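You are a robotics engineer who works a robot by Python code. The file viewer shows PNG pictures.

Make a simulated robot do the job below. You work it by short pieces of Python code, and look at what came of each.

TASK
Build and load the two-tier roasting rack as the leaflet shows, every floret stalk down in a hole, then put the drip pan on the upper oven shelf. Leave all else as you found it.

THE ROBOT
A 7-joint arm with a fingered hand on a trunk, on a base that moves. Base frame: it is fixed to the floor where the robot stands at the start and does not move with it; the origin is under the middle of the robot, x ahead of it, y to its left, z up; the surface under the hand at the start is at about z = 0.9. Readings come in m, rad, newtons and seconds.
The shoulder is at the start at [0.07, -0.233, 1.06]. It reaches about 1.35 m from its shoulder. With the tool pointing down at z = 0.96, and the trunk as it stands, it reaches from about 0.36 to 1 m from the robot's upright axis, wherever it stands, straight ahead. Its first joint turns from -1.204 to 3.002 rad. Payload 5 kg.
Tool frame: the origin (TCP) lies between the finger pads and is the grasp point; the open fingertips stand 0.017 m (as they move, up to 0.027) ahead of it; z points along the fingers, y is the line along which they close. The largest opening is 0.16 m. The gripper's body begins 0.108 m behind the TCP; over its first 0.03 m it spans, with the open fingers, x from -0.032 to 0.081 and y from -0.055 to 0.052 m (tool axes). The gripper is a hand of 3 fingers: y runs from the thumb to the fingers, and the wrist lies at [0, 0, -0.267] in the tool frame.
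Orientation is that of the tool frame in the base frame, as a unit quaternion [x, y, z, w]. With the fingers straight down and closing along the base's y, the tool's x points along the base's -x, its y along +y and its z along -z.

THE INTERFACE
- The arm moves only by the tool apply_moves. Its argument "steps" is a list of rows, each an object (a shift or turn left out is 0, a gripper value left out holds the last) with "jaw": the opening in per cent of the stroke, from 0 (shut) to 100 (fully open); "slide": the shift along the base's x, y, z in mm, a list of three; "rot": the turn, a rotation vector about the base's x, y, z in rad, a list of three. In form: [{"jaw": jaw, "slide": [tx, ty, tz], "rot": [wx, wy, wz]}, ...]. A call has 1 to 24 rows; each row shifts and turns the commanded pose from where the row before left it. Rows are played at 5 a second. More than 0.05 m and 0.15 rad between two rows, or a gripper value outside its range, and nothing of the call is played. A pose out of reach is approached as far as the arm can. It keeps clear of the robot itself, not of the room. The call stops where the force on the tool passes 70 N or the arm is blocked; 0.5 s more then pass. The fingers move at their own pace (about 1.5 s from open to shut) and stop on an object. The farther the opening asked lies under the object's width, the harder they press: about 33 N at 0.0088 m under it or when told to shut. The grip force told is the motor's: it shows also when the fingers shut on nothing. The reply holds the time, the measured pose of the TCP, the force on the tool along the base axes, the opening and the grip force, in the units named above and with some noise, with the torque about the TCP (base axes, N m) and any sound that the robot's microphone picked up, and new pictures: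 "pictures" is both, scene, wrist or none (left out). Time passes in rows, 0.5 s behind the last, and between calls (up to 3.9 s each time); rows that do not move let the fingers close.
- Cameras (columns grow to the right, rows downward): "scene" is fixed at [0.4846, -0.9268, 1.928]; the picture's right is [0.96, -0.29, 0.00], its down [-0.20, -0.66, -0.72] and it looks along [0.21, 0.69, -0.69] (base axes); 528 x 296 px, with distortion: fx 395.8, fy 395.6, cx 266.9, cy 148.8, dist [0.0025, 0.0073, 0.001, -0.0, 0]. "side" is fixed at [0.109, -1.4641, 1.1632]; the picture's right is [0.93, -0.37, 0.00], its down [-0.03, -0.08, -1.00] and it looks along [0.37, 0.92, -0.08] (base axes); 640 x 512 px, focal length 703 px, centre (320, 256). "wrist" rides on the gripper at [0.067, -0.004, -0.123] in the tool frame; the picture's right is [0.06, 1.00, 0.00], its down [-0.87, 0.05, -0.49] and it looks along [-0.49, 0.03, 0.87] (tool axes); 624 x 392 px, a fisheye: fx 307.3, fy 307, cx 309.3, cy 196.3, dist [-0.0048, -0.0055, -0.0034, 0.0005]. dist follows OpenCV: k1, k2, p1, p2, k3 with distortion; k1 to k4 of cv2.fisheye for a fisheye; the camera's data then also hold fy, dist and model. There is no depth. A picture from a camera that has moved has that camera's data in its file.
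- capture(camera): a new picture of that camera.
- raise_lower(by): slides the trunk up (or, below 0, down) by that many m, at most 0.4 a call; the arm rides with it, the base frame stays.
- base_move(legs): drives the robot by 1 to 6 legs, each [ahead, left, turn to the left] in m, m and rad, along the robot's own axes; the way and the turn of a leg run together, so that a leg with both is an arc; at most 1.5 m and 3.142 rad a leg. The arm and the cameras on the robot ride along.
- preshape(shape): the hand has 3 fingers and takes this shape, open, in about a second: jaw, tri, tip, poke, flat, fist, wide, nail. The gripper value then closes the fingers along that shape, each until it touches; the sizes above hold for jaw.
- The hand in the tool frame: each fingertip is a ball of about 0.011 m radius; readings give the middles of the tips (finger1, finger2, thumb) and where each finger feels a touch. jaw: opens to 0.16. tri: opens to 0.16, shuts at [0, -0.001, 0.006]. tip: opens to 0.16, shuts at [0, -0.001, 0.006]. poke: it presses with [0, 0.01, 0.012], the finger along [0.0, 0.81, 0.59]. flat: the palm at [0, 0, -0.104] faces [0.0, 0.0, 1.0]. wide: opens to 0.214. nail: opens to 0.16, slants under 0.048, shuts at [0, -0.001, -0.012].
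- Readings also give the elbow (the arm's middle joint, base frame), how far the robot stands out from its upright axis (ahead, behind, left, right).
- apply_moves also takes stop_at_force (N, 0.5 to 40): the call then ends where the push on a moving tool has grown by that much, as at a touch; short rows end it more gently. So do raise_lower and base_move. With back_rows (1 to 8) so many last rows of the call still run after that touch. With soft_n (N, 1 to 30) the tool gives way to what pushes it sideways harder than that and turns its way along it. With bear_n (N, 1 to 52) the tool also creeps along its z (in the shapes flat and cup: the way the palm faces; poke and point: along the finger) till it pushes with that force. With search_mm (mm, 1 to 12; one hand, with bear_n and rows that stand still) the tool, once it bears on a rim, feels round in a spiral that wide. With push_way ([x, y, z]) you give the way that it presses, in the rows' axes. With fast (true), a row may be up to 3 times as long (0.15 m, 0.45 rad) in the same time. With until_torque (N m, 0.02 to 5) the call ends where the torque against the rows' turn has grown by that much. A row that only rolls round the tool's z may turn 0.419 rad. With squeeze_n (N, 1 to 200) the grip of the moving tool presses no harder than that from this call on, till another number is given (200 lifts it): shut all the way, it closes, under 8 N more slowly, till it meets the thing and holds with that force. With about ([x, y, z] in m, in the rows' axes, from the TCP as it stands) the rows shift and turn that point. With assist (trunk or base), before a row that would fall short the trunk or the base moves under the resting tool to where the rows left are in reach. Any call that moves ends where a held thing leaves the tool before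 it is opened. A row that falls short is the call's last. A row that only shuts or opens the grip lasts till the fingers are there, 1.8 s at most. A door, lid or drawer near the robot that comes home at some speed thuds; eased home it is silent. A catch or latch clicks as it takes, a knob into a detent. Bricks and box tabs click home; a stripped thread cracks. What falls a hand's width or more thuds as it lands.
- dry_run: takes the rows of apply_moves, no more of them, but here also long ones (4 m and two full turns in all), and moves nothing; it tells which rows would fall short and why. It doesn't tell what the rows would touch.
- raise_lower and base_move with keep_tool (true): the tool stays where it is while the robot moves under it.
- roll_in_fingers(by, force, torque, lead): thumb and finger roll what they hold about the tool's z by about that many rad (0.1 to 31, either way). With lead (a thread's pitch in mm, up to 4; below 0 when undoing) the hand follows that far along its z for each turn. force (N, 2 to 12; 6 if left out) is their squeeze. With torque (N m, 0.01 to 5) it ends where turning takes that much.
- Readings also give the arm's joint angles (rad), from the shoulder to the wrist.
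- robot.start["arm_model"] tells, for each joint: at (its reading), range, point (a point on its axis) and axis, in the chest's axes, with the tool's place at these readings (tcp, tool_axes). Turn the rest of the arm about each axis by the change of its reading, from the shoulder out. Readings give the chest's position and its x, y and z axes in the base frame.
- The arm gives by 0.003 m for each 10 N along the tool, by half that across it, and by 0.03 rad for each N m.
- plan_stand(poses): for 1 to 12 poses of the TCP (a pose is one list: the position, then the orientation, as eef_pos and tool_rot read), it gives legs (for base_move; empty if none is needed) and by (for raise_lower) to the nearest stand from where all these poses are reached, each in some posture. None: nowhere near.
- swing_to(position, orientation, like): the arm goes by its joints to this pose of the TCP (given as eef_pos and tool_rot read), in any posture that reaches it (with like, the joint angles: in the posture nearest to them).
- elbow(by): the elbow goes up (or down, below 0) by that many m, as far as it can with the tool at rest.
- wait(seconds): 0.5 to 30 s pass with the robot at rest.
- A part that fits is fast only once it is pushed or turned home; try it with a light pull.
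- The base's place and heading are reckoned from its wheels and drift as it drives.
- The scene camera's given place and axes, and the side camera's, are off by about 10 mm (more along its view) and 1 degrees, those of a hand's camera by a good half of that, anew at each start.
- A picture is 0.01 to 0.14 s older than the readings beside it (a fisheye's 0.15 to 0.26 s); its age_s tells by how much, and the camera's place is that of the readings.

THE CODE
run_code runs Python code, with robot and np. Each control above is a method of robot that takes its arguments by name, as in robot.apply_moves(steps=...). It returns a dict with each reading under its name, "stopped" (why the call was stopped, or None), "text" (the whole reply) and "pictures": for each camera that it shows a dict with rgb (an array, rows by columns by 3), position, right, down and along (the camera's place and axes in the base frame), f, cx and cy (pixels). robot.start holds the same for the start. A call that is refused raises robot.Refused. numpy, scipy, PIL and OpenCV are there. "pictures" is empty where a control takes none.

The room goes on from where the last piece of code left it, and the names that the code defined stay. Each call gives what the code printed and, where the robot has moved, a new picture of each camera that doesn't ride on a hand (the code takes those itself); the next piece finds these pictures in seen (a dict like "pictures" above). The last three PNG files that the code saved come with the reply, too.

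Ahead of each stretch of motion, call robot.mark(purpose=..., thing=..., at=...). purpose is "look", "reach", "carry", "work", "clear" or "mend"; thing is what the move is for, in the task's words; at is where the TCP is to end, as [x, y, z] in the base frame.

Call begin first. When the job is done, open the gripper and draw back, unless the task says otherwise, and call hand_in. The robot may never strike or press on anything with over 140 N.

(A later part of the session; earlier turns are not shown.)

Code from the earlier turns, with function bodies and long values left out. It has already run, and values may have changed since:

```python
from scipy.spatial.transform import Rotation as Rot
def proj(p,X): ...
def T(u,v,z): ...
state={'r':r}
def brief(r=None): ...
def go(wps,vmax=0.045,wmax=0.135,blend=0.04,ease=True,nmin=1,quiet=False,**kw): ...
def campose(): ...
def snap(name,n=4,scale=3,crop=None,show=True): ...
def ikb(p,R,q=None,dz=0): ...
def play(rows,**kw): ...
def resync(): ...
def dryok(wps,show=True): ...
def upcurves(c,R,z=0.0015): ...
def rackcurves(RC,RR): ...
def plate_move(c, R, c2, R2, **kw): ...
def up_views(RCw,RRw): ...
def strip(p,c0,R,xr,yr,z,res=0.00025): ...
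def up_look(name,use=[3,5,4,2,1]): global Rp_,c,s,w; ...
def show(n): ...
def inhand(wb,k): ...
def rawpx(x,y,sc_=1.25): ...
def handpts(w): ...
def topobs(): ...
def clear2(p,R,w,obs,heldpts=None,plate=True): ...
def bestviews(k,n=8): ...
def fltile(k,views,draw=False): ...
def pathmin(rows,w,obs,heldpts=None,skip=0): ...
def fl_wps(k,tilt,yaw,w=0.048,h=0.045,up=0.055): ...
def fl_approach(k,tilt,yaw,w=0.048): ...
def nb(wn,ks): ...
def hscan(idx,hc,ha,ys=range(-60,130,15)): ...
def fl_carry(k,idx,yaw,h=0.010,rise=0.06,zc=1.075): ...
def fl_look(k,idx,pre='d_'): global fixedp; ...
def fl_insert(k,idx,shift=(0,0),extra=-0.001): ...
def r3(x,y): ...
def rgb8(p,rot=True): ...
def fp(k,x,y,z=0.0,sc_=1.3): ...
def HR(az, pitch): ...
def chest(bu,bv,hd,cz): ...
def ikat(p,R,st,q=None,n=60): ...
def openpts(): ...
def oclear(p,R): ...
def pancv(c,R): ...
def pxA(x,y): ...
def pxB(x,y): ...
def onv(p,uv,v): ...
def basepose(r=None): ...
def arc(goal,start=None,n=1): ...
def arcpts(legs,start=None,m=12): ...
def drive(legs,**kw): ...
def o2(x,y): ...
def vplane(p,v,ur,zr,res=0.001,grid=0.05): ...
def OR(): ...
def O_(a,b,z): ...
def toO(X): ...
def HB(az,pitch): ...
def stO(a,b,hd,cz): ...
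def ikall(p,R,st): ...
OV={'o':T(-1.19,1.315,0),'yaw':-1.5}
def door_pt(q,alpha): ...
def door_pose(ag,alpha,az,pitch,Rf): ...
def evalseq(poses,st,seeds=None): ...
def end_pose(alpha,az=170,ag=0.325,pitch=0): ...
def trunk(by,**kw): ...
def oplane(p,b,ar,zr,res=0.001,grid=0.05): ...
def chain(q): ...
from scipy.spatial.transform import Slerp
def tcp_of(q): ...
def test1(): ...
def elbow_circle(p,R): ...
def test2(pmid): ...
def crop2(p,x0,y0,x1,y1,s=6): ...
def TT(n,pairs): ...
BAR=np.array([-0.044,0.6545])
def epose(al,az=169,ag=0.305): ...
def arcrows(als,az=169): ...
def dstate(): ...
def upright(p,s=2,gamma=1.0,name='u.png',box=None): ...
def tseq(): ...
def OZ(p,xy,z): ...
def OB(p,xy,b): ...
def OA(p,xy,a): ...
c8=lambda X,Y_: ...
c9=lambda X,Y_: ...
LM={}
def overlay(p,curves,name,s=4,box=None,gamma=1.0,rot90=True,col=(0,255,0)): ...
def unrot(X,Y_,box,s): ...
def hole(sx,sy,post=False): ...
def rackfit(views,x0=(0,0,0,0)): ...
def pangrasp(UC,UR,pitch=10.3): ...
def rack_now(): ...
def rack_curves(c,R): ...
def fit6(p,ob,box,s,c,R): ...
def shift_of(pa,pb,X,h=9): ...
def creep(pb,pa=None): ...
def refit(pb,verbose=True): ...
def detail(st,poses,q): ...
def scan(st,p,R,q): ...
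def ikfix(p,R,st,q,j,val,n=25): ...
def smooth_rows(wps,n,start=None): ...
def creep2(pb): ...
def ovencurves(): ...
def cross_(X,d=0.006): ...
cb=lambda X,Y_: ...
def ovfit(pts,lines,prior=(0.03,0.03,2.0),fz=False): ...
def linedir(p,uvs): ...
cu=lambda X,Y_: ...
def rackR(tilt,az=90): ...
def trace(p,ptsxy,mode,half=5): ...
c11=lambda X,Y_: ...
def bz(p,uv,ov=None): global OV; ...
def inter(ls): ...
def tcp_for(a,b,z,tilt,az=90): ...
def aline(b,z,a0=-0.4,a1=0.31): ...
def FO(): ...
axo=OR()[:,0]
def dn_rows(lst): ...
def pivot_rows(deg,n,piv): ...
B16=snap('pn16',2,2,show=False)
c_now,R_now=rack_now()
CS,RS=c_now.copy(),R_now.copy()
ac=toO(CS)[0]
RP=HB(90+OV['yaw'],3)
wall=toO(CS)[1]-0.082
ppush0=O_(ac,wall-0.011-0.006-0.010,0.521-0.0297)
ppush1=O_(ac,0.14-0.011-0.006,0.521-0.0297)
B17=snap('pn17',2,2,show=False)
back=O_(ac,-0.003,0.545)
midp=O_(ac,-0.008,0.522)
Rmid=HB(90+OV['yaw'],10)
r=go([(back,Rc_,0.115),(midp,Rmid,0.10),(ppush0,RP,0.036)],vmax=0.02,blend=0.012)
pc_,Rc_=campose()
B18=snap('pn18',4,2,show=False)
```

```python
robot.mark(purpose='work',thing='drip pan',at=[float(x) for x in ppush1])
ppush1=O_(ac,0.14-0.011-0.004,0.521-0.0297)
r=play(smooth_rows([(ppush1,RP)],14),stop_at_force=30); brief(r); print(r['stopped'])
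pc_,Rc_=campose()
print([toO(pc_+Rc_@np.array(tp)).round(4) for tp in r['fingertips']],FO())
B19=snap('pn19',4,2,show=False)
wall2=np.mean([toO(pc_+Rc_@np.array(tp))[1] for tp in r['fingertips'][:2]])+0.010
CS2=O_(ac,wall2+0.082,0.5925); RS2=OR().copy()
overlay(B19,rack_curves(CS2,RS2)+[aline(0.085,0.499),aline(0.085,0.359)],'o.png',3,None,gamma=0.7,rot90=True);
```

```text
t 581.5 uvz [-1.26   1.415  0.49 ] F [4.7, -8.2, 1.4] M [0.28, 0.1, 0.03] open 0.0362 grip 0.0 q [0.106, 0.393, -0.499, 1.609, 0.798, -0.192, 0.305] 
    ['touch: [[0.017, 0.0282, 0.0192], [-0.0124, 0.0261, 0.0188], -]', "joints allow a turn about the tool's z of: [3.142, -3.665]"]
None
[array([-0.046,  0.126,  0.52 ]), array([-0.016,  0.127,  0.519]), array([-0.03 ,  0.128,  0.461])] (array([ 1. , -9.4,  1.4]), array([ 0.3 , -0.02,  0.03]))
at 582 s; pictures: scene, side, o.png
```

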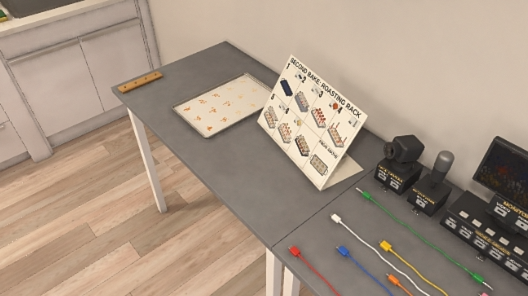

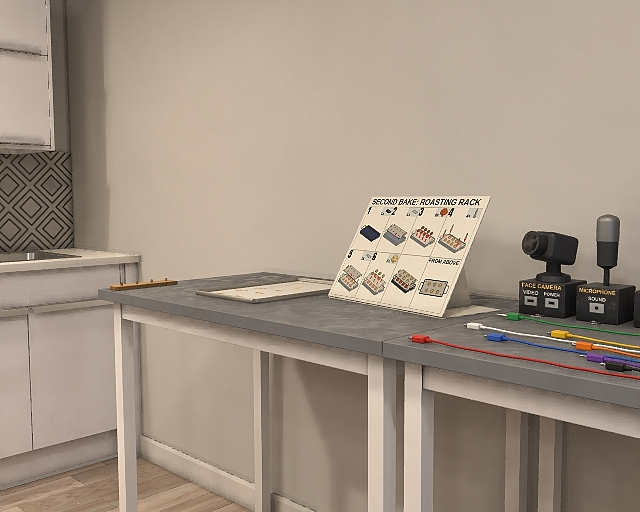

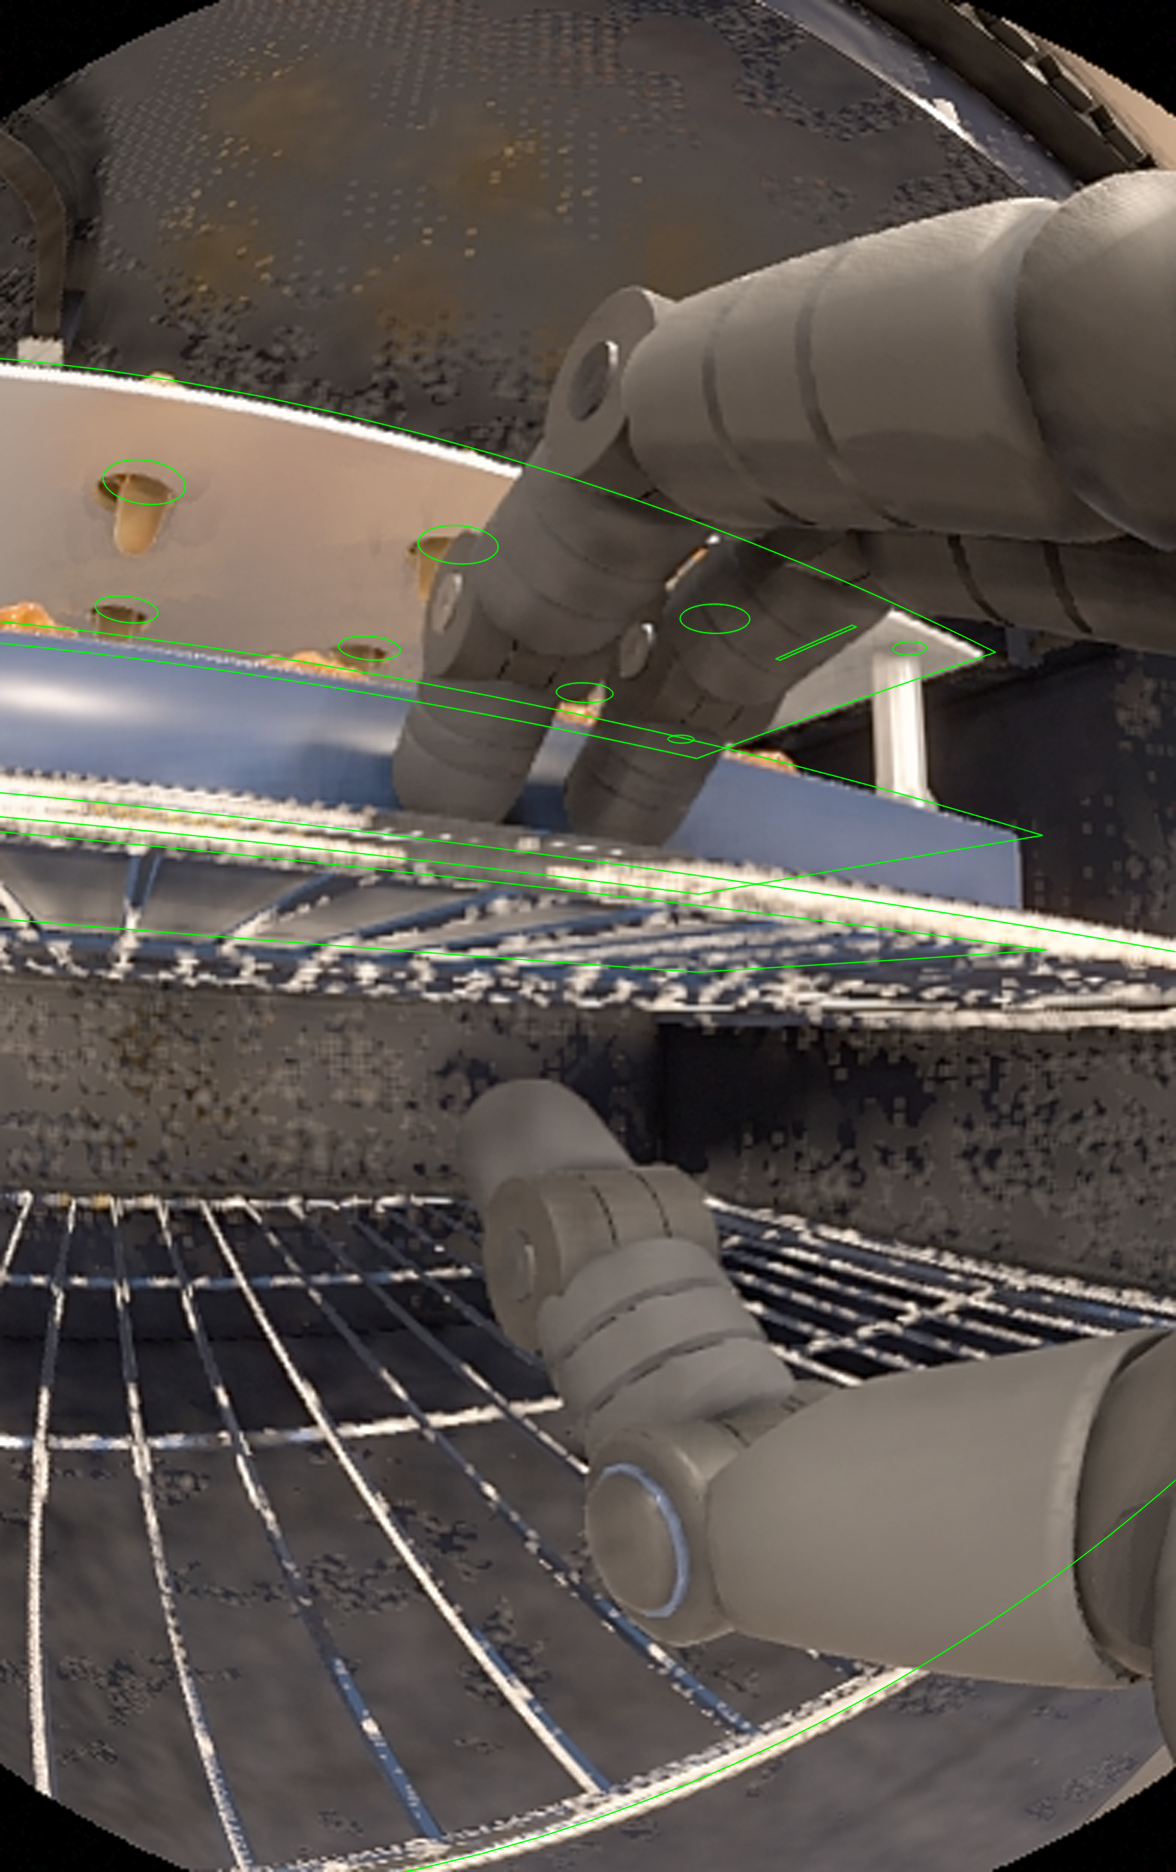

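```python
resync()
out1=O_(ac,0.0,0.492); out2=O_(-0.09,-0.23,0.65); Rout=HB(131+OV['yaw'],0)
print(dryok([(out1,RP,0.036),(out2,Rout,0.085)]))
robot.mark(purpose='clear',thing='drip pan',at=[float(x) for x in out2])
r=go([(out1,RP,0.036),(out2,Rout,0.085)],vmax=0.04,blend=0.04)
print(toO(np.array(r['elbow'])),r['stands out'])
B20=snap('pn20',12,2)
uv=proj(B20,CS2)[0]; cx_,cy_=(623-uv[0])*2,(391-uv[1])*2; print(cx_,cy_)
overlay(B20,[],'o.png',8,(cx_-90,max(cy_-230,0),cx_+150,cy_+230),gamma=0.9,rot90=True);
```

```text
True
t 584.7 uvz [-1.32   1.066  0.652] F [0.1, -0.4, 0.6] M [0.02, 0.0, 0.01] open 0.0835 grip 0.1 q [-0.319, 0.937, -0.611, 2.409, 0.555, -0.227, 0.412] 
    ["joints allow a turn about the tool's z of: [2.618, -3.316]"]
    err mm [-0.8  3.4  2. ] deg [-0.21 -0.42 -0.05] rows 12
[ 0.551 -0.62   0.691] [0.601, 0.28, 0.28, 0.771]
717.2526966036271 244.00531669833504
at 585 s; pictures: scene, side, pn20.png, o.png
```

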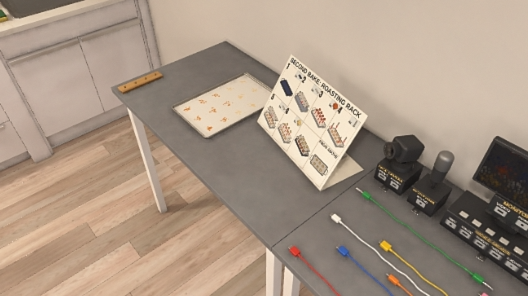

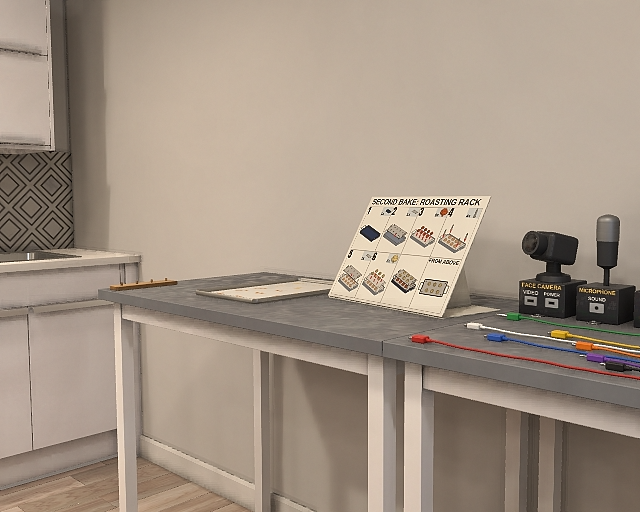

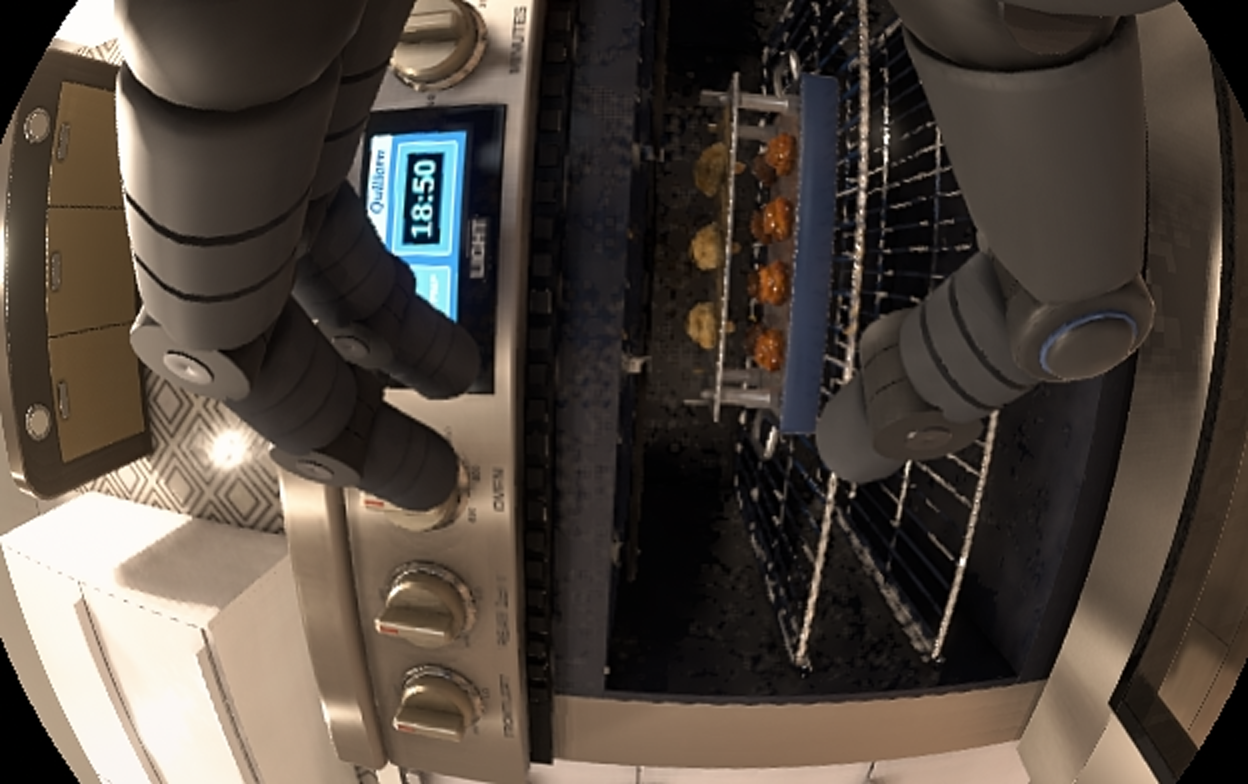

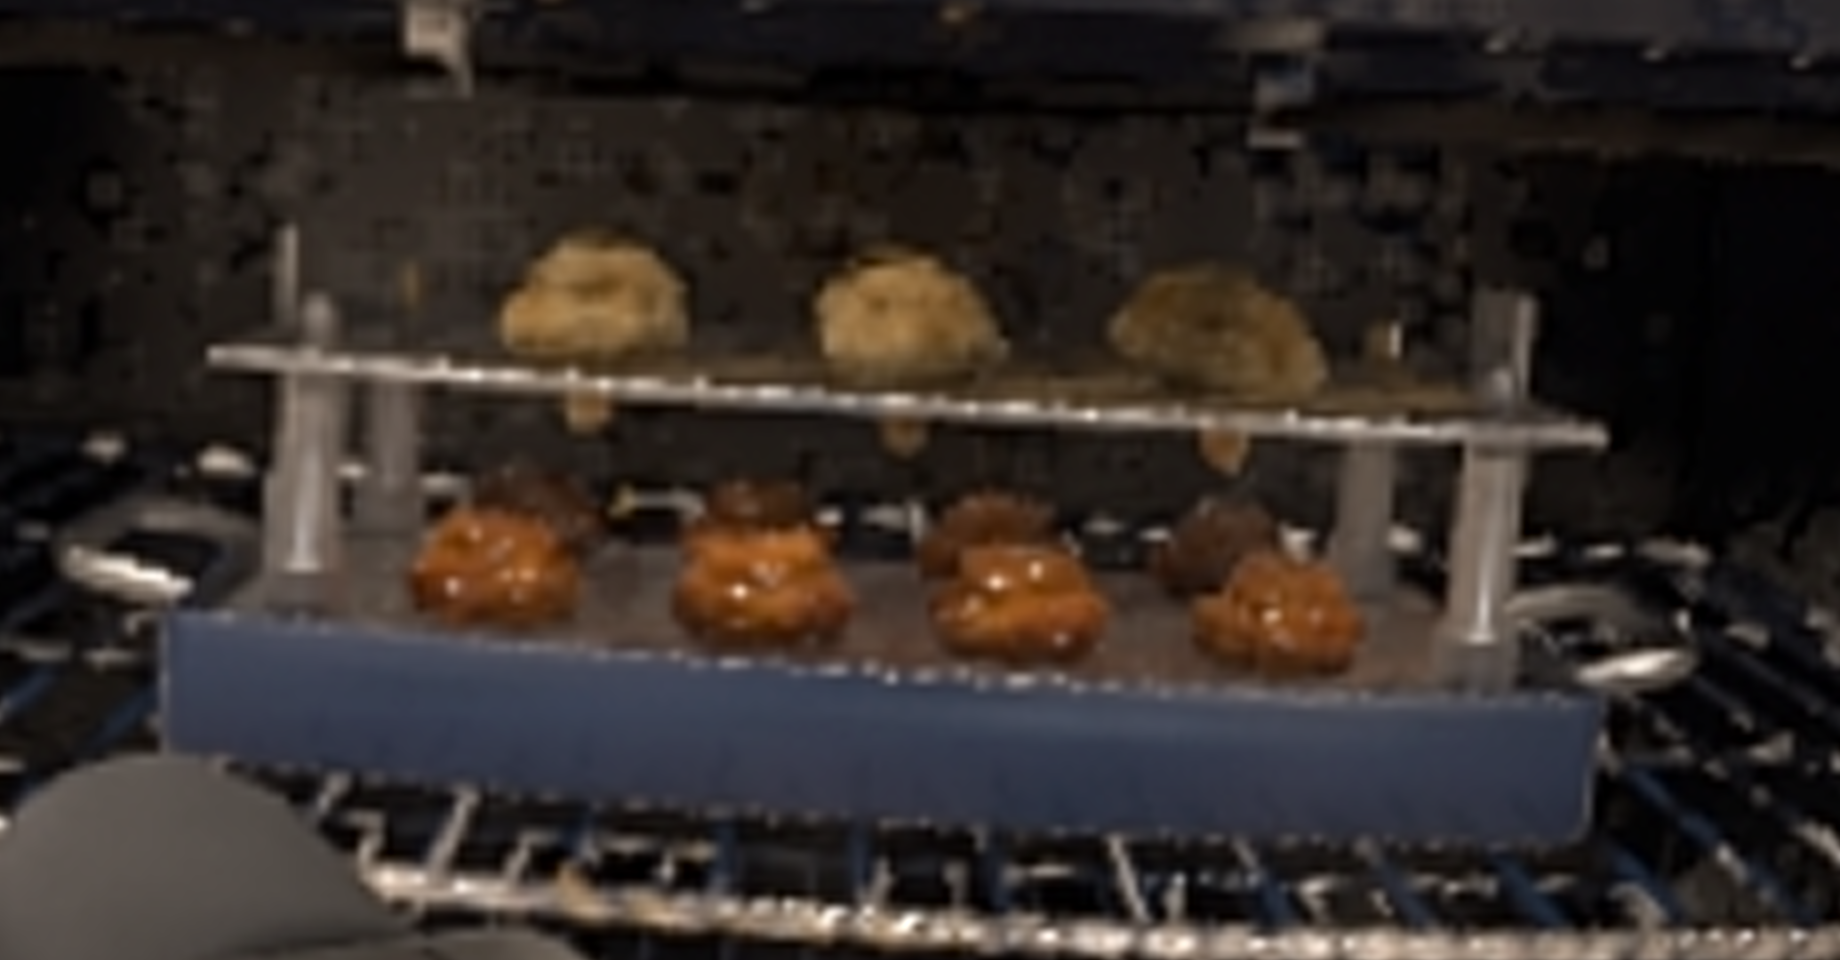

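```python
bp=basepose(); hd0=bp[2]-OV['yaw']
g1=stO(0.70,-0.83,hd0,1)[:3]; g2=stO(0.85,-0.90,147,1)[:3]
legs=arc(g1)+arc(g2,start=np.array(g1)); print(legs)
PB0=O_(0.312,-0.423,0.197)
robot.mark(purpose='reach',thing='oven door',at=[float(x) for x in PB0])
r=drive(legs); brief(r)
bp=basepose(); print(toO(T(bp[0],bp[1],0)),bp[2]-OV['yaw'],toO(campose()[0]),toO(np.array(r['elbow'])))
B21=snap('pn21',6,2)
overlay(B21,ovencurves()+sum([cross_(LM[k]) for k in ('panelBR','panelTR')],[]),'o.png',3,None,gamma=0.8,rot90=True);
```

```text
[[-0.25502141615647705, -0.7477026790142414, 0.0], [-0.1502748800672686, -0.0764298558070225, 0.6623453920814167]]
base [ -0.356   0.396 147.442] stopped None t 591.5
t 591.5 uvz [-0.736  0.872  0.652] F [0.0, -0.5, 0.6] M [-0.01, 0.01, 0.0] open 0.0835 grip 0.0 q [-0.319, 0.935, -0.611, 2.409, 0.555, -0.227, 0.41] 
[ 0.873 -0.898  0.   ] 147.38128094804918 [ 0.494 -0.421  0.652] [ 1.241 -0.331  0.69 ]
at 592 s; pictures: scene, side, pn21.png, o.png
```

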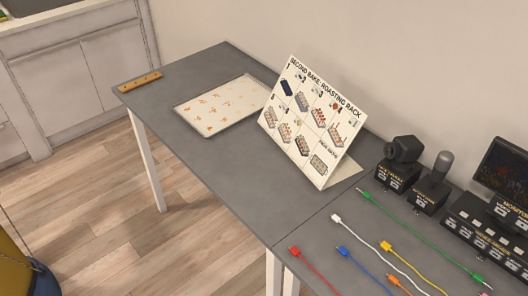

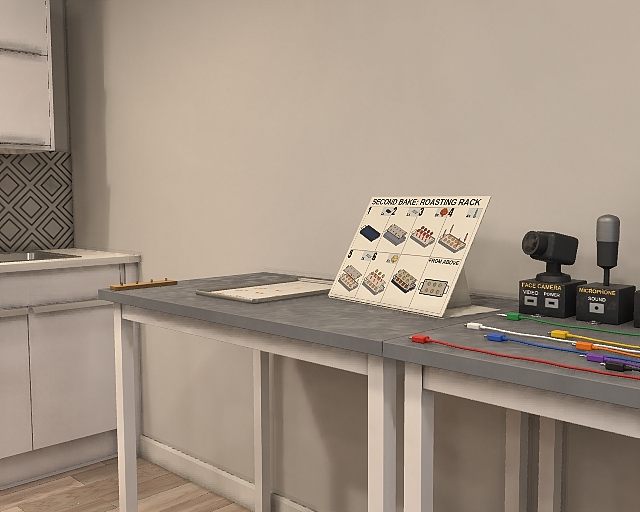

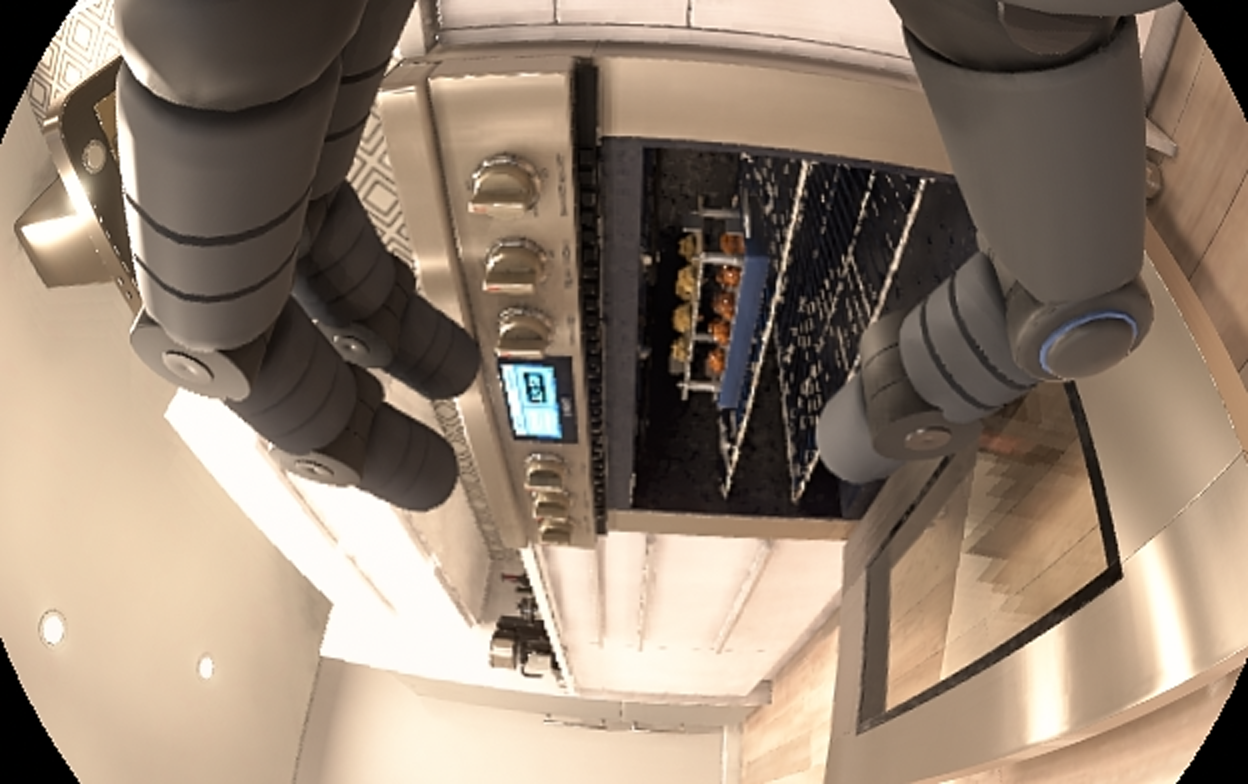

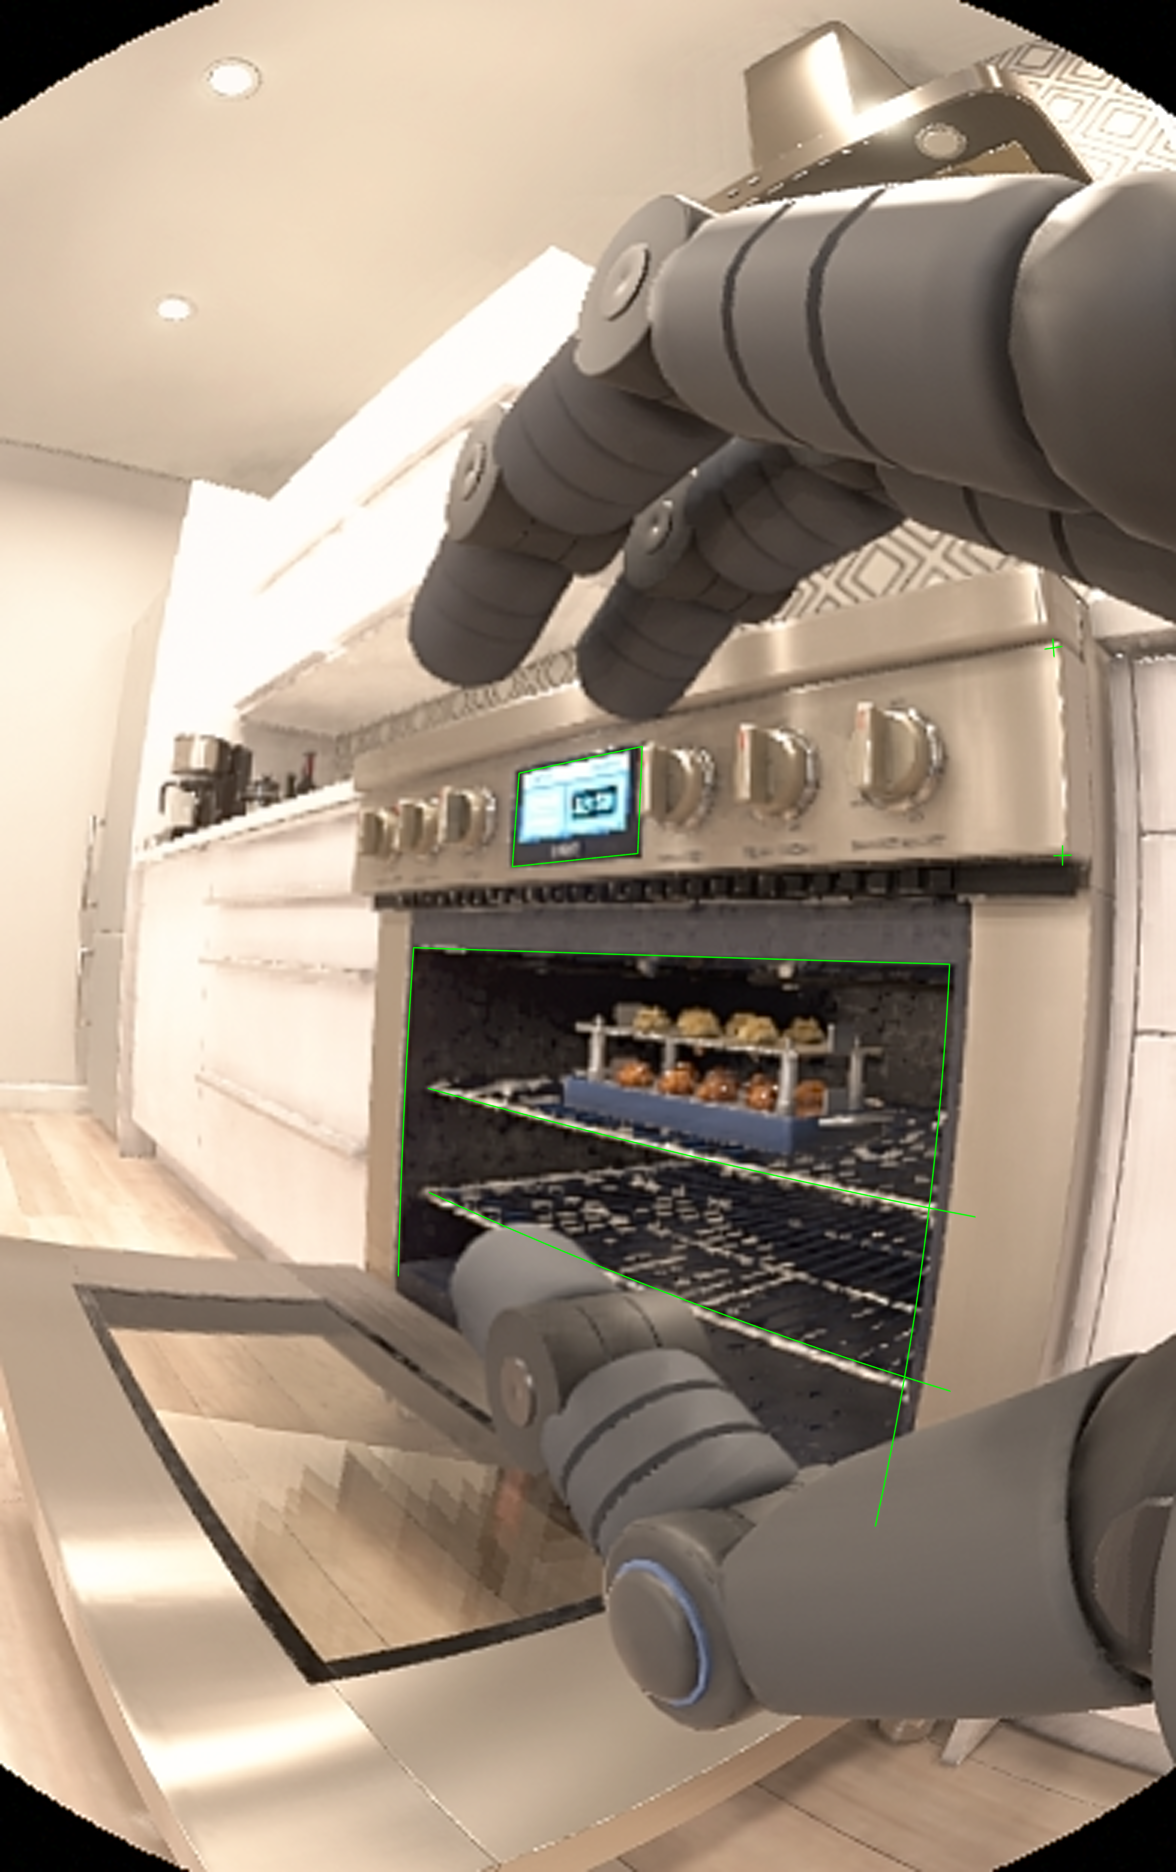

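```python
P3=np.array([[-0.0445,0.652],[-0.192,0.600],[-0.423,0.197]])
A_=2*(P3[1:]-P3[0]); b_=(P3[1:]**2).sum(1)-(P3[0]**2).sum(); Hc=np.linalg.solve(A_,b_); print(Hc,np.linalg.norm(P3-Hc,axis=1))
ang=lambda P:np.degrees(np.arctan2(-(P[0]-Hc[0]),P[1]-Hc[1])); print([round(ang(P)-ang(P3[0]),1) for P in P3])
HINGE=Hc.copy()
ALO=ang(P3[2])-ang(P3[0])
pbo,Rbo=epose(ALO); print(toO(pbo))
pre_=pbo+OR()@np.array([0.19,0,0.0]); pre2=pbo+OR()@np.array([0.125,0,0.0])
print(dryok([(pre_,Rbo,0.075),(pbo,Rbo,0.07)]+[(*epose(al),0.0) for al in (70,60,50,40,30,20,10,0)]))
resync()
q=np.array(state['r']['joint angles'])
for p_,R_ in [(pre_,Rbo),(pbo,Rbo)]+[epose(al) for al in (70,50,30,10,0)]:
    o=ikb(p_,R_,q); q=o[0]; print(toO(p_).round(2),q.round(2),round(o[1],4),round(o[2],2),chain(q)[3].round(2))
```

```text
[0.03  0.205] [0.453 0.453 0.453]
[np.float64(0.0), np.float64(19.9), np.float64(81.5)]
[ 0.31  -0.424  0.197]
True
[ 0.5  -0.42  0.2 ] [-0.1   0.5  -0.87  1.15  0.69  0.85 -0.69] 0.0 0.77 [ 1.09 -0.47  0.53]
[ 0.31 -0.42  0.2 ] [ 0.14  0.31 -0.9   0.93  0.59  0.79 -0.72] 0.0 0.72 [ 0.93 -0.48  0.5 ]
[ 0.31 -0.42  0.29] [ 0.08  0.45 -0.88  1.28  0.53  0.56 -0.61] 0.0 0.85 [ 1.   -0.44  0.52]
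[ 0.31 -0.36  0.44] [ 0.03  0.6  -0.75  1.66  0.43  0.26 -0.32] 0.0 0.86 [ 1.06 -0.39  0.55]
[ 0.31 -0.26  0.55] [ 0.06  0.72 -0.58  1.83  0.28  0.04  0.12] 0.0 0.69 [ 1.08 -0.33  0.6 ]
[ 0.31 -0.12  0.63] [ 0.14  0.83 -0.42  1.79  0.08 -0.01  0.64] 0.0 0.72 [ 1.08 -0.27  0.65]
[ 0.31 -0.04  0.65] [ 0.21  0.86 -0.36  1.69 -0.04  0.03  0.88] 0.0 0.82 [ 1.07 -0.25  0.67]
at 592 s; pictures: scene, side
```

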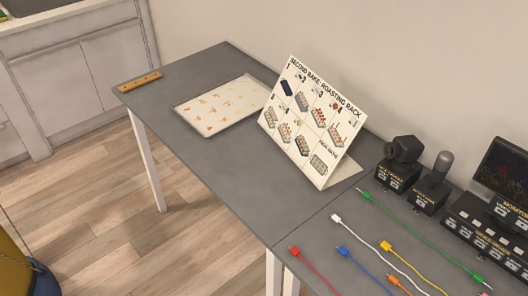

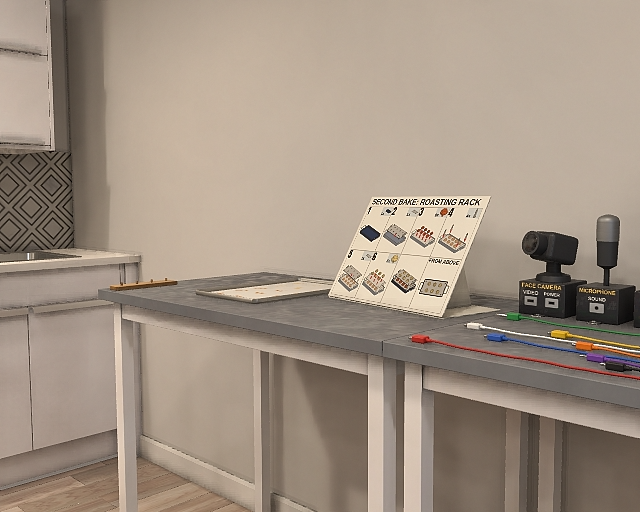

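```python
pre_=pbo+OR()@np.array([0.175,0,0.0])
r=go([(pre_+OR()@np.array([0.015,0,0.10]),Slerp([0,1],Rot.from_matrix([state['cmd'][1],Rbo]))(0.85).as_matrix(),0.08),(pre_,Rbo,0.075)],blend=0.04)
print(toO(np.array(r['elbow'])))
B22=snap('pn22',4,2,show=False)
bb,bz_=door_pt(BAR,ALO)
capc=np.array([O_(0.368,bb+0.014*np.cos(t),bz_+0.014*np.sin(t)) for t in np.linspace(0,2*np.pi,30)])
overlay(B22,[capc,aline(bb+0.014,bz_,-0.41,0.368),aline(bb-0.014,bz_,-0.41,0.368)],'o.png',3,(200,0,1100,784),gamma=0.8,rot90=False);
```

```text
t 594.6 uvz [-0.745  0.868  0.196] F [0.9, 0.2, -0.7] M [0.02, 0.01, 0.01] open 0.0759 grip 0.0 q [-0.068, 0.49, -0.894, 1.136, 0.709, 0.834, -0.682] 
    ["joints allow a turn about the tool's z of: [5.061, -2.793]"]
    err mm [-0.2 -1.8 -0.7] deg [0.1  0.21 0.05] rows 13
[ 1.074 -0.463  0.523]
at 595 s; pictures: scene, side, o.png
```

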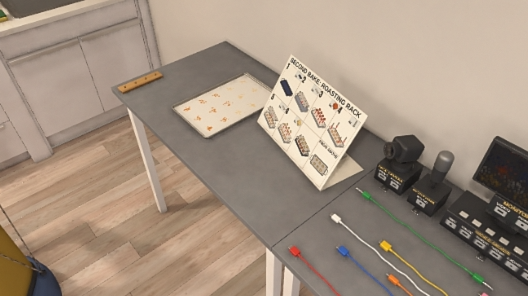

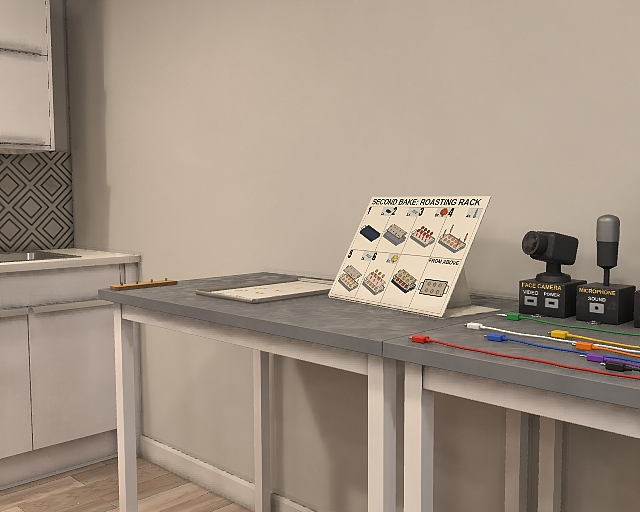

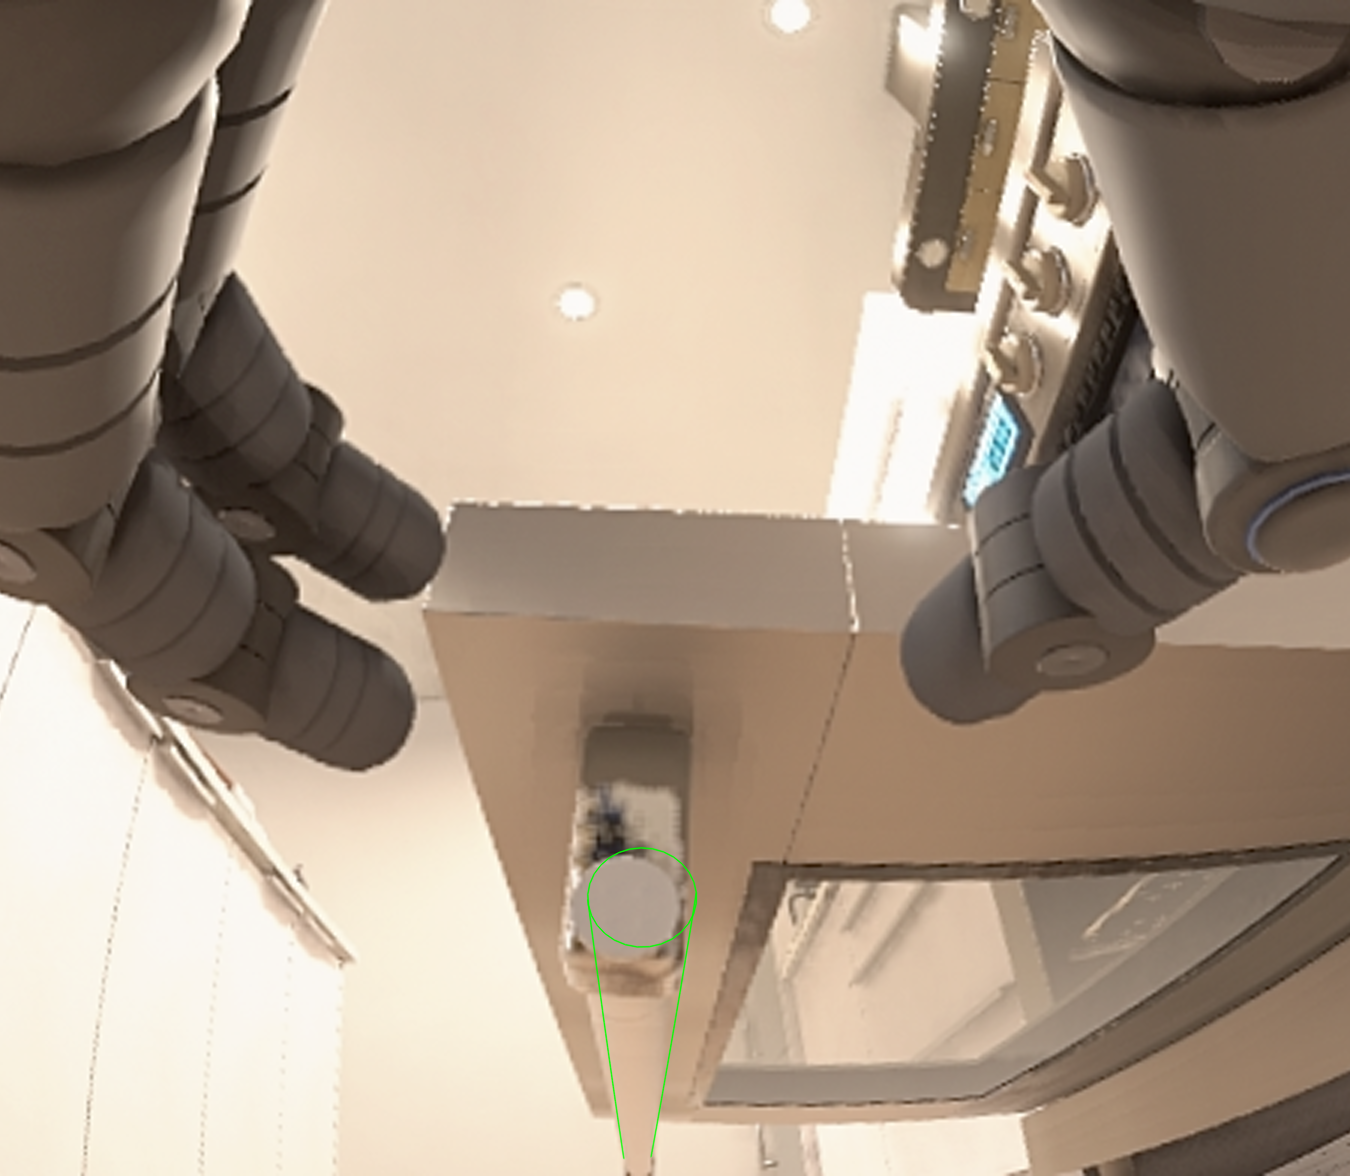

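```python
X_=OA(B22,(200+627/1.5,905/1.5),0.368); print(X_,bb,bz_)
DOFF=OR()@np.array([0,X_[1]-bb+0.0005,X_[2]-bz_]); print(DOFF)
robot.mark(purpose='reach',thing='oven door',at=[float(x) for x in pbo+DOFF])
r=go([(pbo+DOFF+OR()@np.array([0.10,0,0]),Rbo,0.072),(pbo+DOFF,Rbo,0.062)],vmax=0.035,blend=0.04)
B23=snap('pn23',2,2)
print(FO())
```

```text
[ 0.368 -0.429  0.196] -0.4253989035299268 0.1978632854997645
[ 0.001 -0.003 -0.002]
t 596.3 uvz [-0.92   0.865  0.194] F [-0.4, 0.6, -0.4] M [-0.04, -0.03, -0.02] open 0.0617 grip 0.1 q [0.141, 0.314, -0.915, 0.934, 0.6, 0.785, -0.724] 
    ["joints allow a turn about the tool's z of: [5.411, -2.967]"]
    err mm [-0.5 -1.5 -0.9] deg [0.12 0.12 0.04] rows 7
(array([-0.1,  0.7, -0.4]), array([-0.05, -0.01, -0.02]))
at 596 s; pictures: scene, side, pn23.png
```

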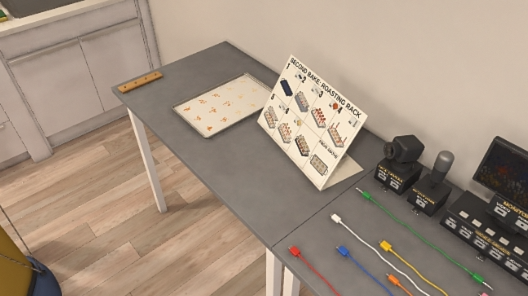

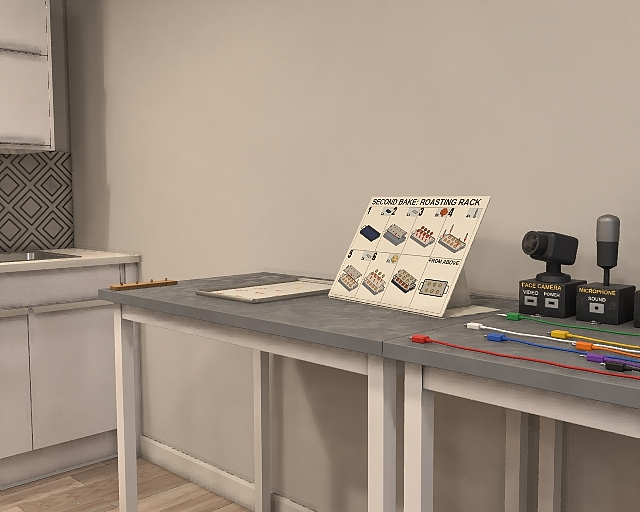

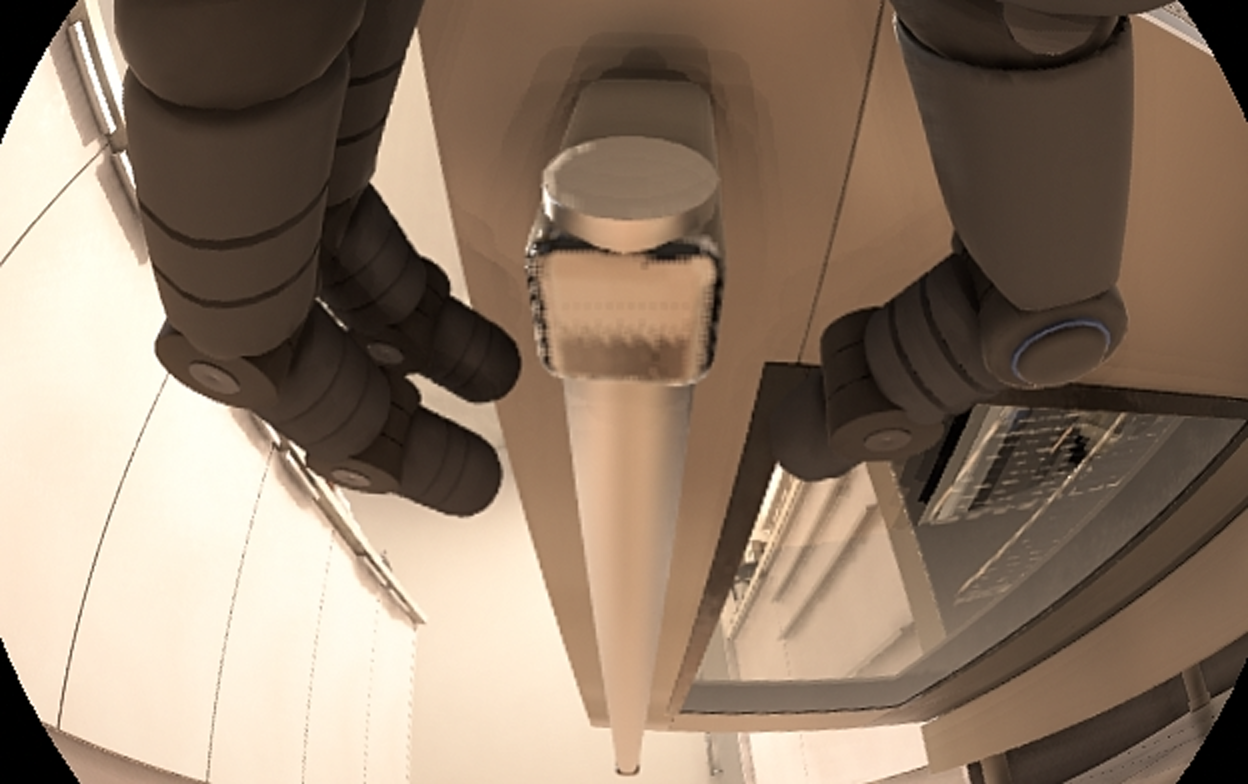

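```python
r=play([{'jaw':0}],squeeze_n=200); state['jaw']=0.0; brief(r); print(FO())
assert r['grip_force']>25 and r['opening']>0.012
robot.mark(purpose='work',thing='oven door',at=[float(x) for x in epose(0)[0]+DOFF])
t_=np.linspace(0,1,25); v_=np.minimum(1,np.minimum(t_[1:]-t_[1]/2,1-t_[1:]+t_[1]/2)/0.2); als=ALO+0.3-np.r_[0,np.cumsum(v_)]/v_.sum()*(ALO+0.3-4)
rows=arcrows(list(als)); print(max(np.linalg.norm(x['slide']) for x in rows))
r=play(rows,soft_n=8); brief(r); print(r['stopped'],FO(),toO(campose()[0]),toO(epose(4)[0]),toO(np.array(r['elbow'])))
B24=snap('pn24',2,2)
```

```text
t 598.4 uvz [-0.92   0.866  0.194] F [-2.4, 1.3, -0.9] M [0.01, -0.03, 0.02] open 0.0184 grip 33.2 q [0.141, 0.316, -0.915, 0.937, 0.6, 0.782, -0.726] 
    ['mean force: [-0.1, 0.03, 0.13]', 'touch: [[0.0097, 0.0143, 0.0073], [-0.0103, 0.0129, 0.0044], [0.0, -0.0111, 0.004]]', "joints allow a turn about the tool's z of: [5.411, -2.967]"]
(array([-0.1,  0.1,  0.1]), array([-0.  , -0.03,  0.02]))
32.0826856993003
t 603.7 uvz [-0.919  1.216  0.646] F [4.8, 5.5, 0.3] M [-0.17, 0.05, 0.05] open 0.0183 grip 33.1 q [0.161, 0.829, -0.328, 1.756, -0.038, -0.002, 0.773] 
    ['touch: [[0.0111, 0.0144, 0.0064], [-0.0099, 0.0128, 0.0042], [0.0002, -0.0101, 0.0036]]', "joints allow a turn about the tool's z of: [2.967, -4.014]"]
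None (array([6.6, 3.1, 0.3]), array([-0.14,  0.11,  0.05])) [ 0.31  -0.076  0.647] [ 0.31  -0.076  0.646] [ 1.075 -0.265  0.656]
at 604 s; pictures: scene, side, pn24.png
```

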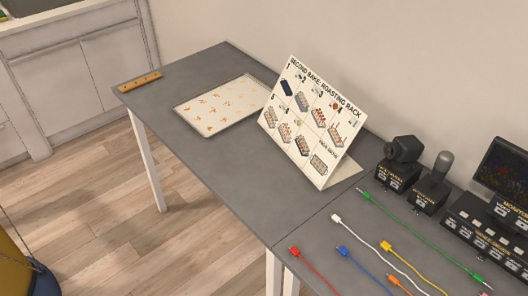

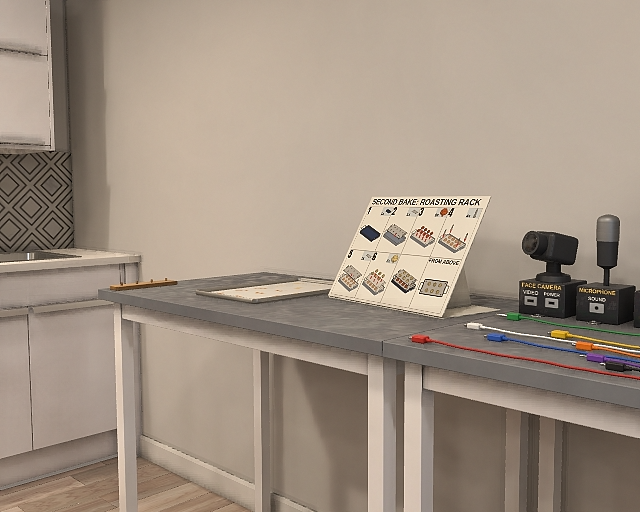

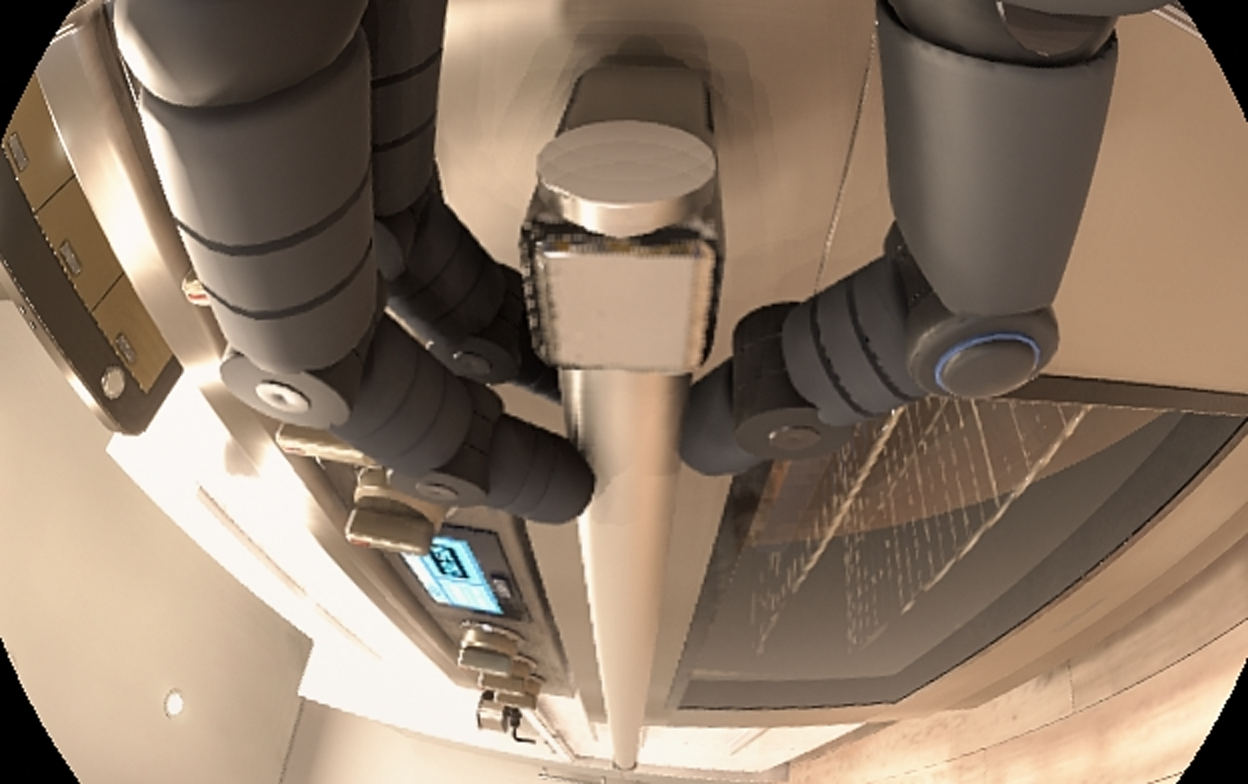

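```python
rows=arcrows([4,3.4,2.8,2.2,1.7,1.2,0.8,0.45,0.15,-0.15,-0.45,-0.75])
for x in rows: x['slide']=[float(v) for v in np.array(x['slide'])+OR()@np.array([0.2,0,0])]
r=play(rows,stop_at_force=10); brief(r); print(r['stopped'],FO(),toO(campose()[0]))
print([l for l in r['text'].split('\n') if 'sound' in l or 'heard' in l])
B25=snap('pn25',2,2)
```

```text
t 606.4 uvz [-0.919  1.242  0.651] F [2.7, 0.2, 0.2] M [-0.04, 0.11, 0.08] open 0.0183 grip 33.5 q [0.183, 0.836, -0.304, 1.716, -0.087, 0.017, 0.859] STOP:stopped in row 11: the force on the tool changed by as much as was asked; the commanded pose now lies on the row's line, as far along as the tool got
    ['touch: [[0.0113, 0.0145, 0.0078], [-0.0097, 0.0127, 0.0044], [-0.0001, -0.0109, 0.004]]', "joints allow a turn about the tool's z of: [2.793, -4.189]", 'heard: click', "stopped in row 11: the force on the tool changed by as much as was asked; the commanded pose now lies on the row's line, as far along as the tool got"]
stopped in row 11: the force on the tool changed by as much as was asked; the commanded pose now lies on the row's line, as far along as the tool got (array([ 2.6, -0.9,  0.2]), array([0.01, 0.12, 0.08])) [ 0.311 -0.05   0.651]
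['heard: click']
at 606 s; pictures: scene, side, pn25.png
```

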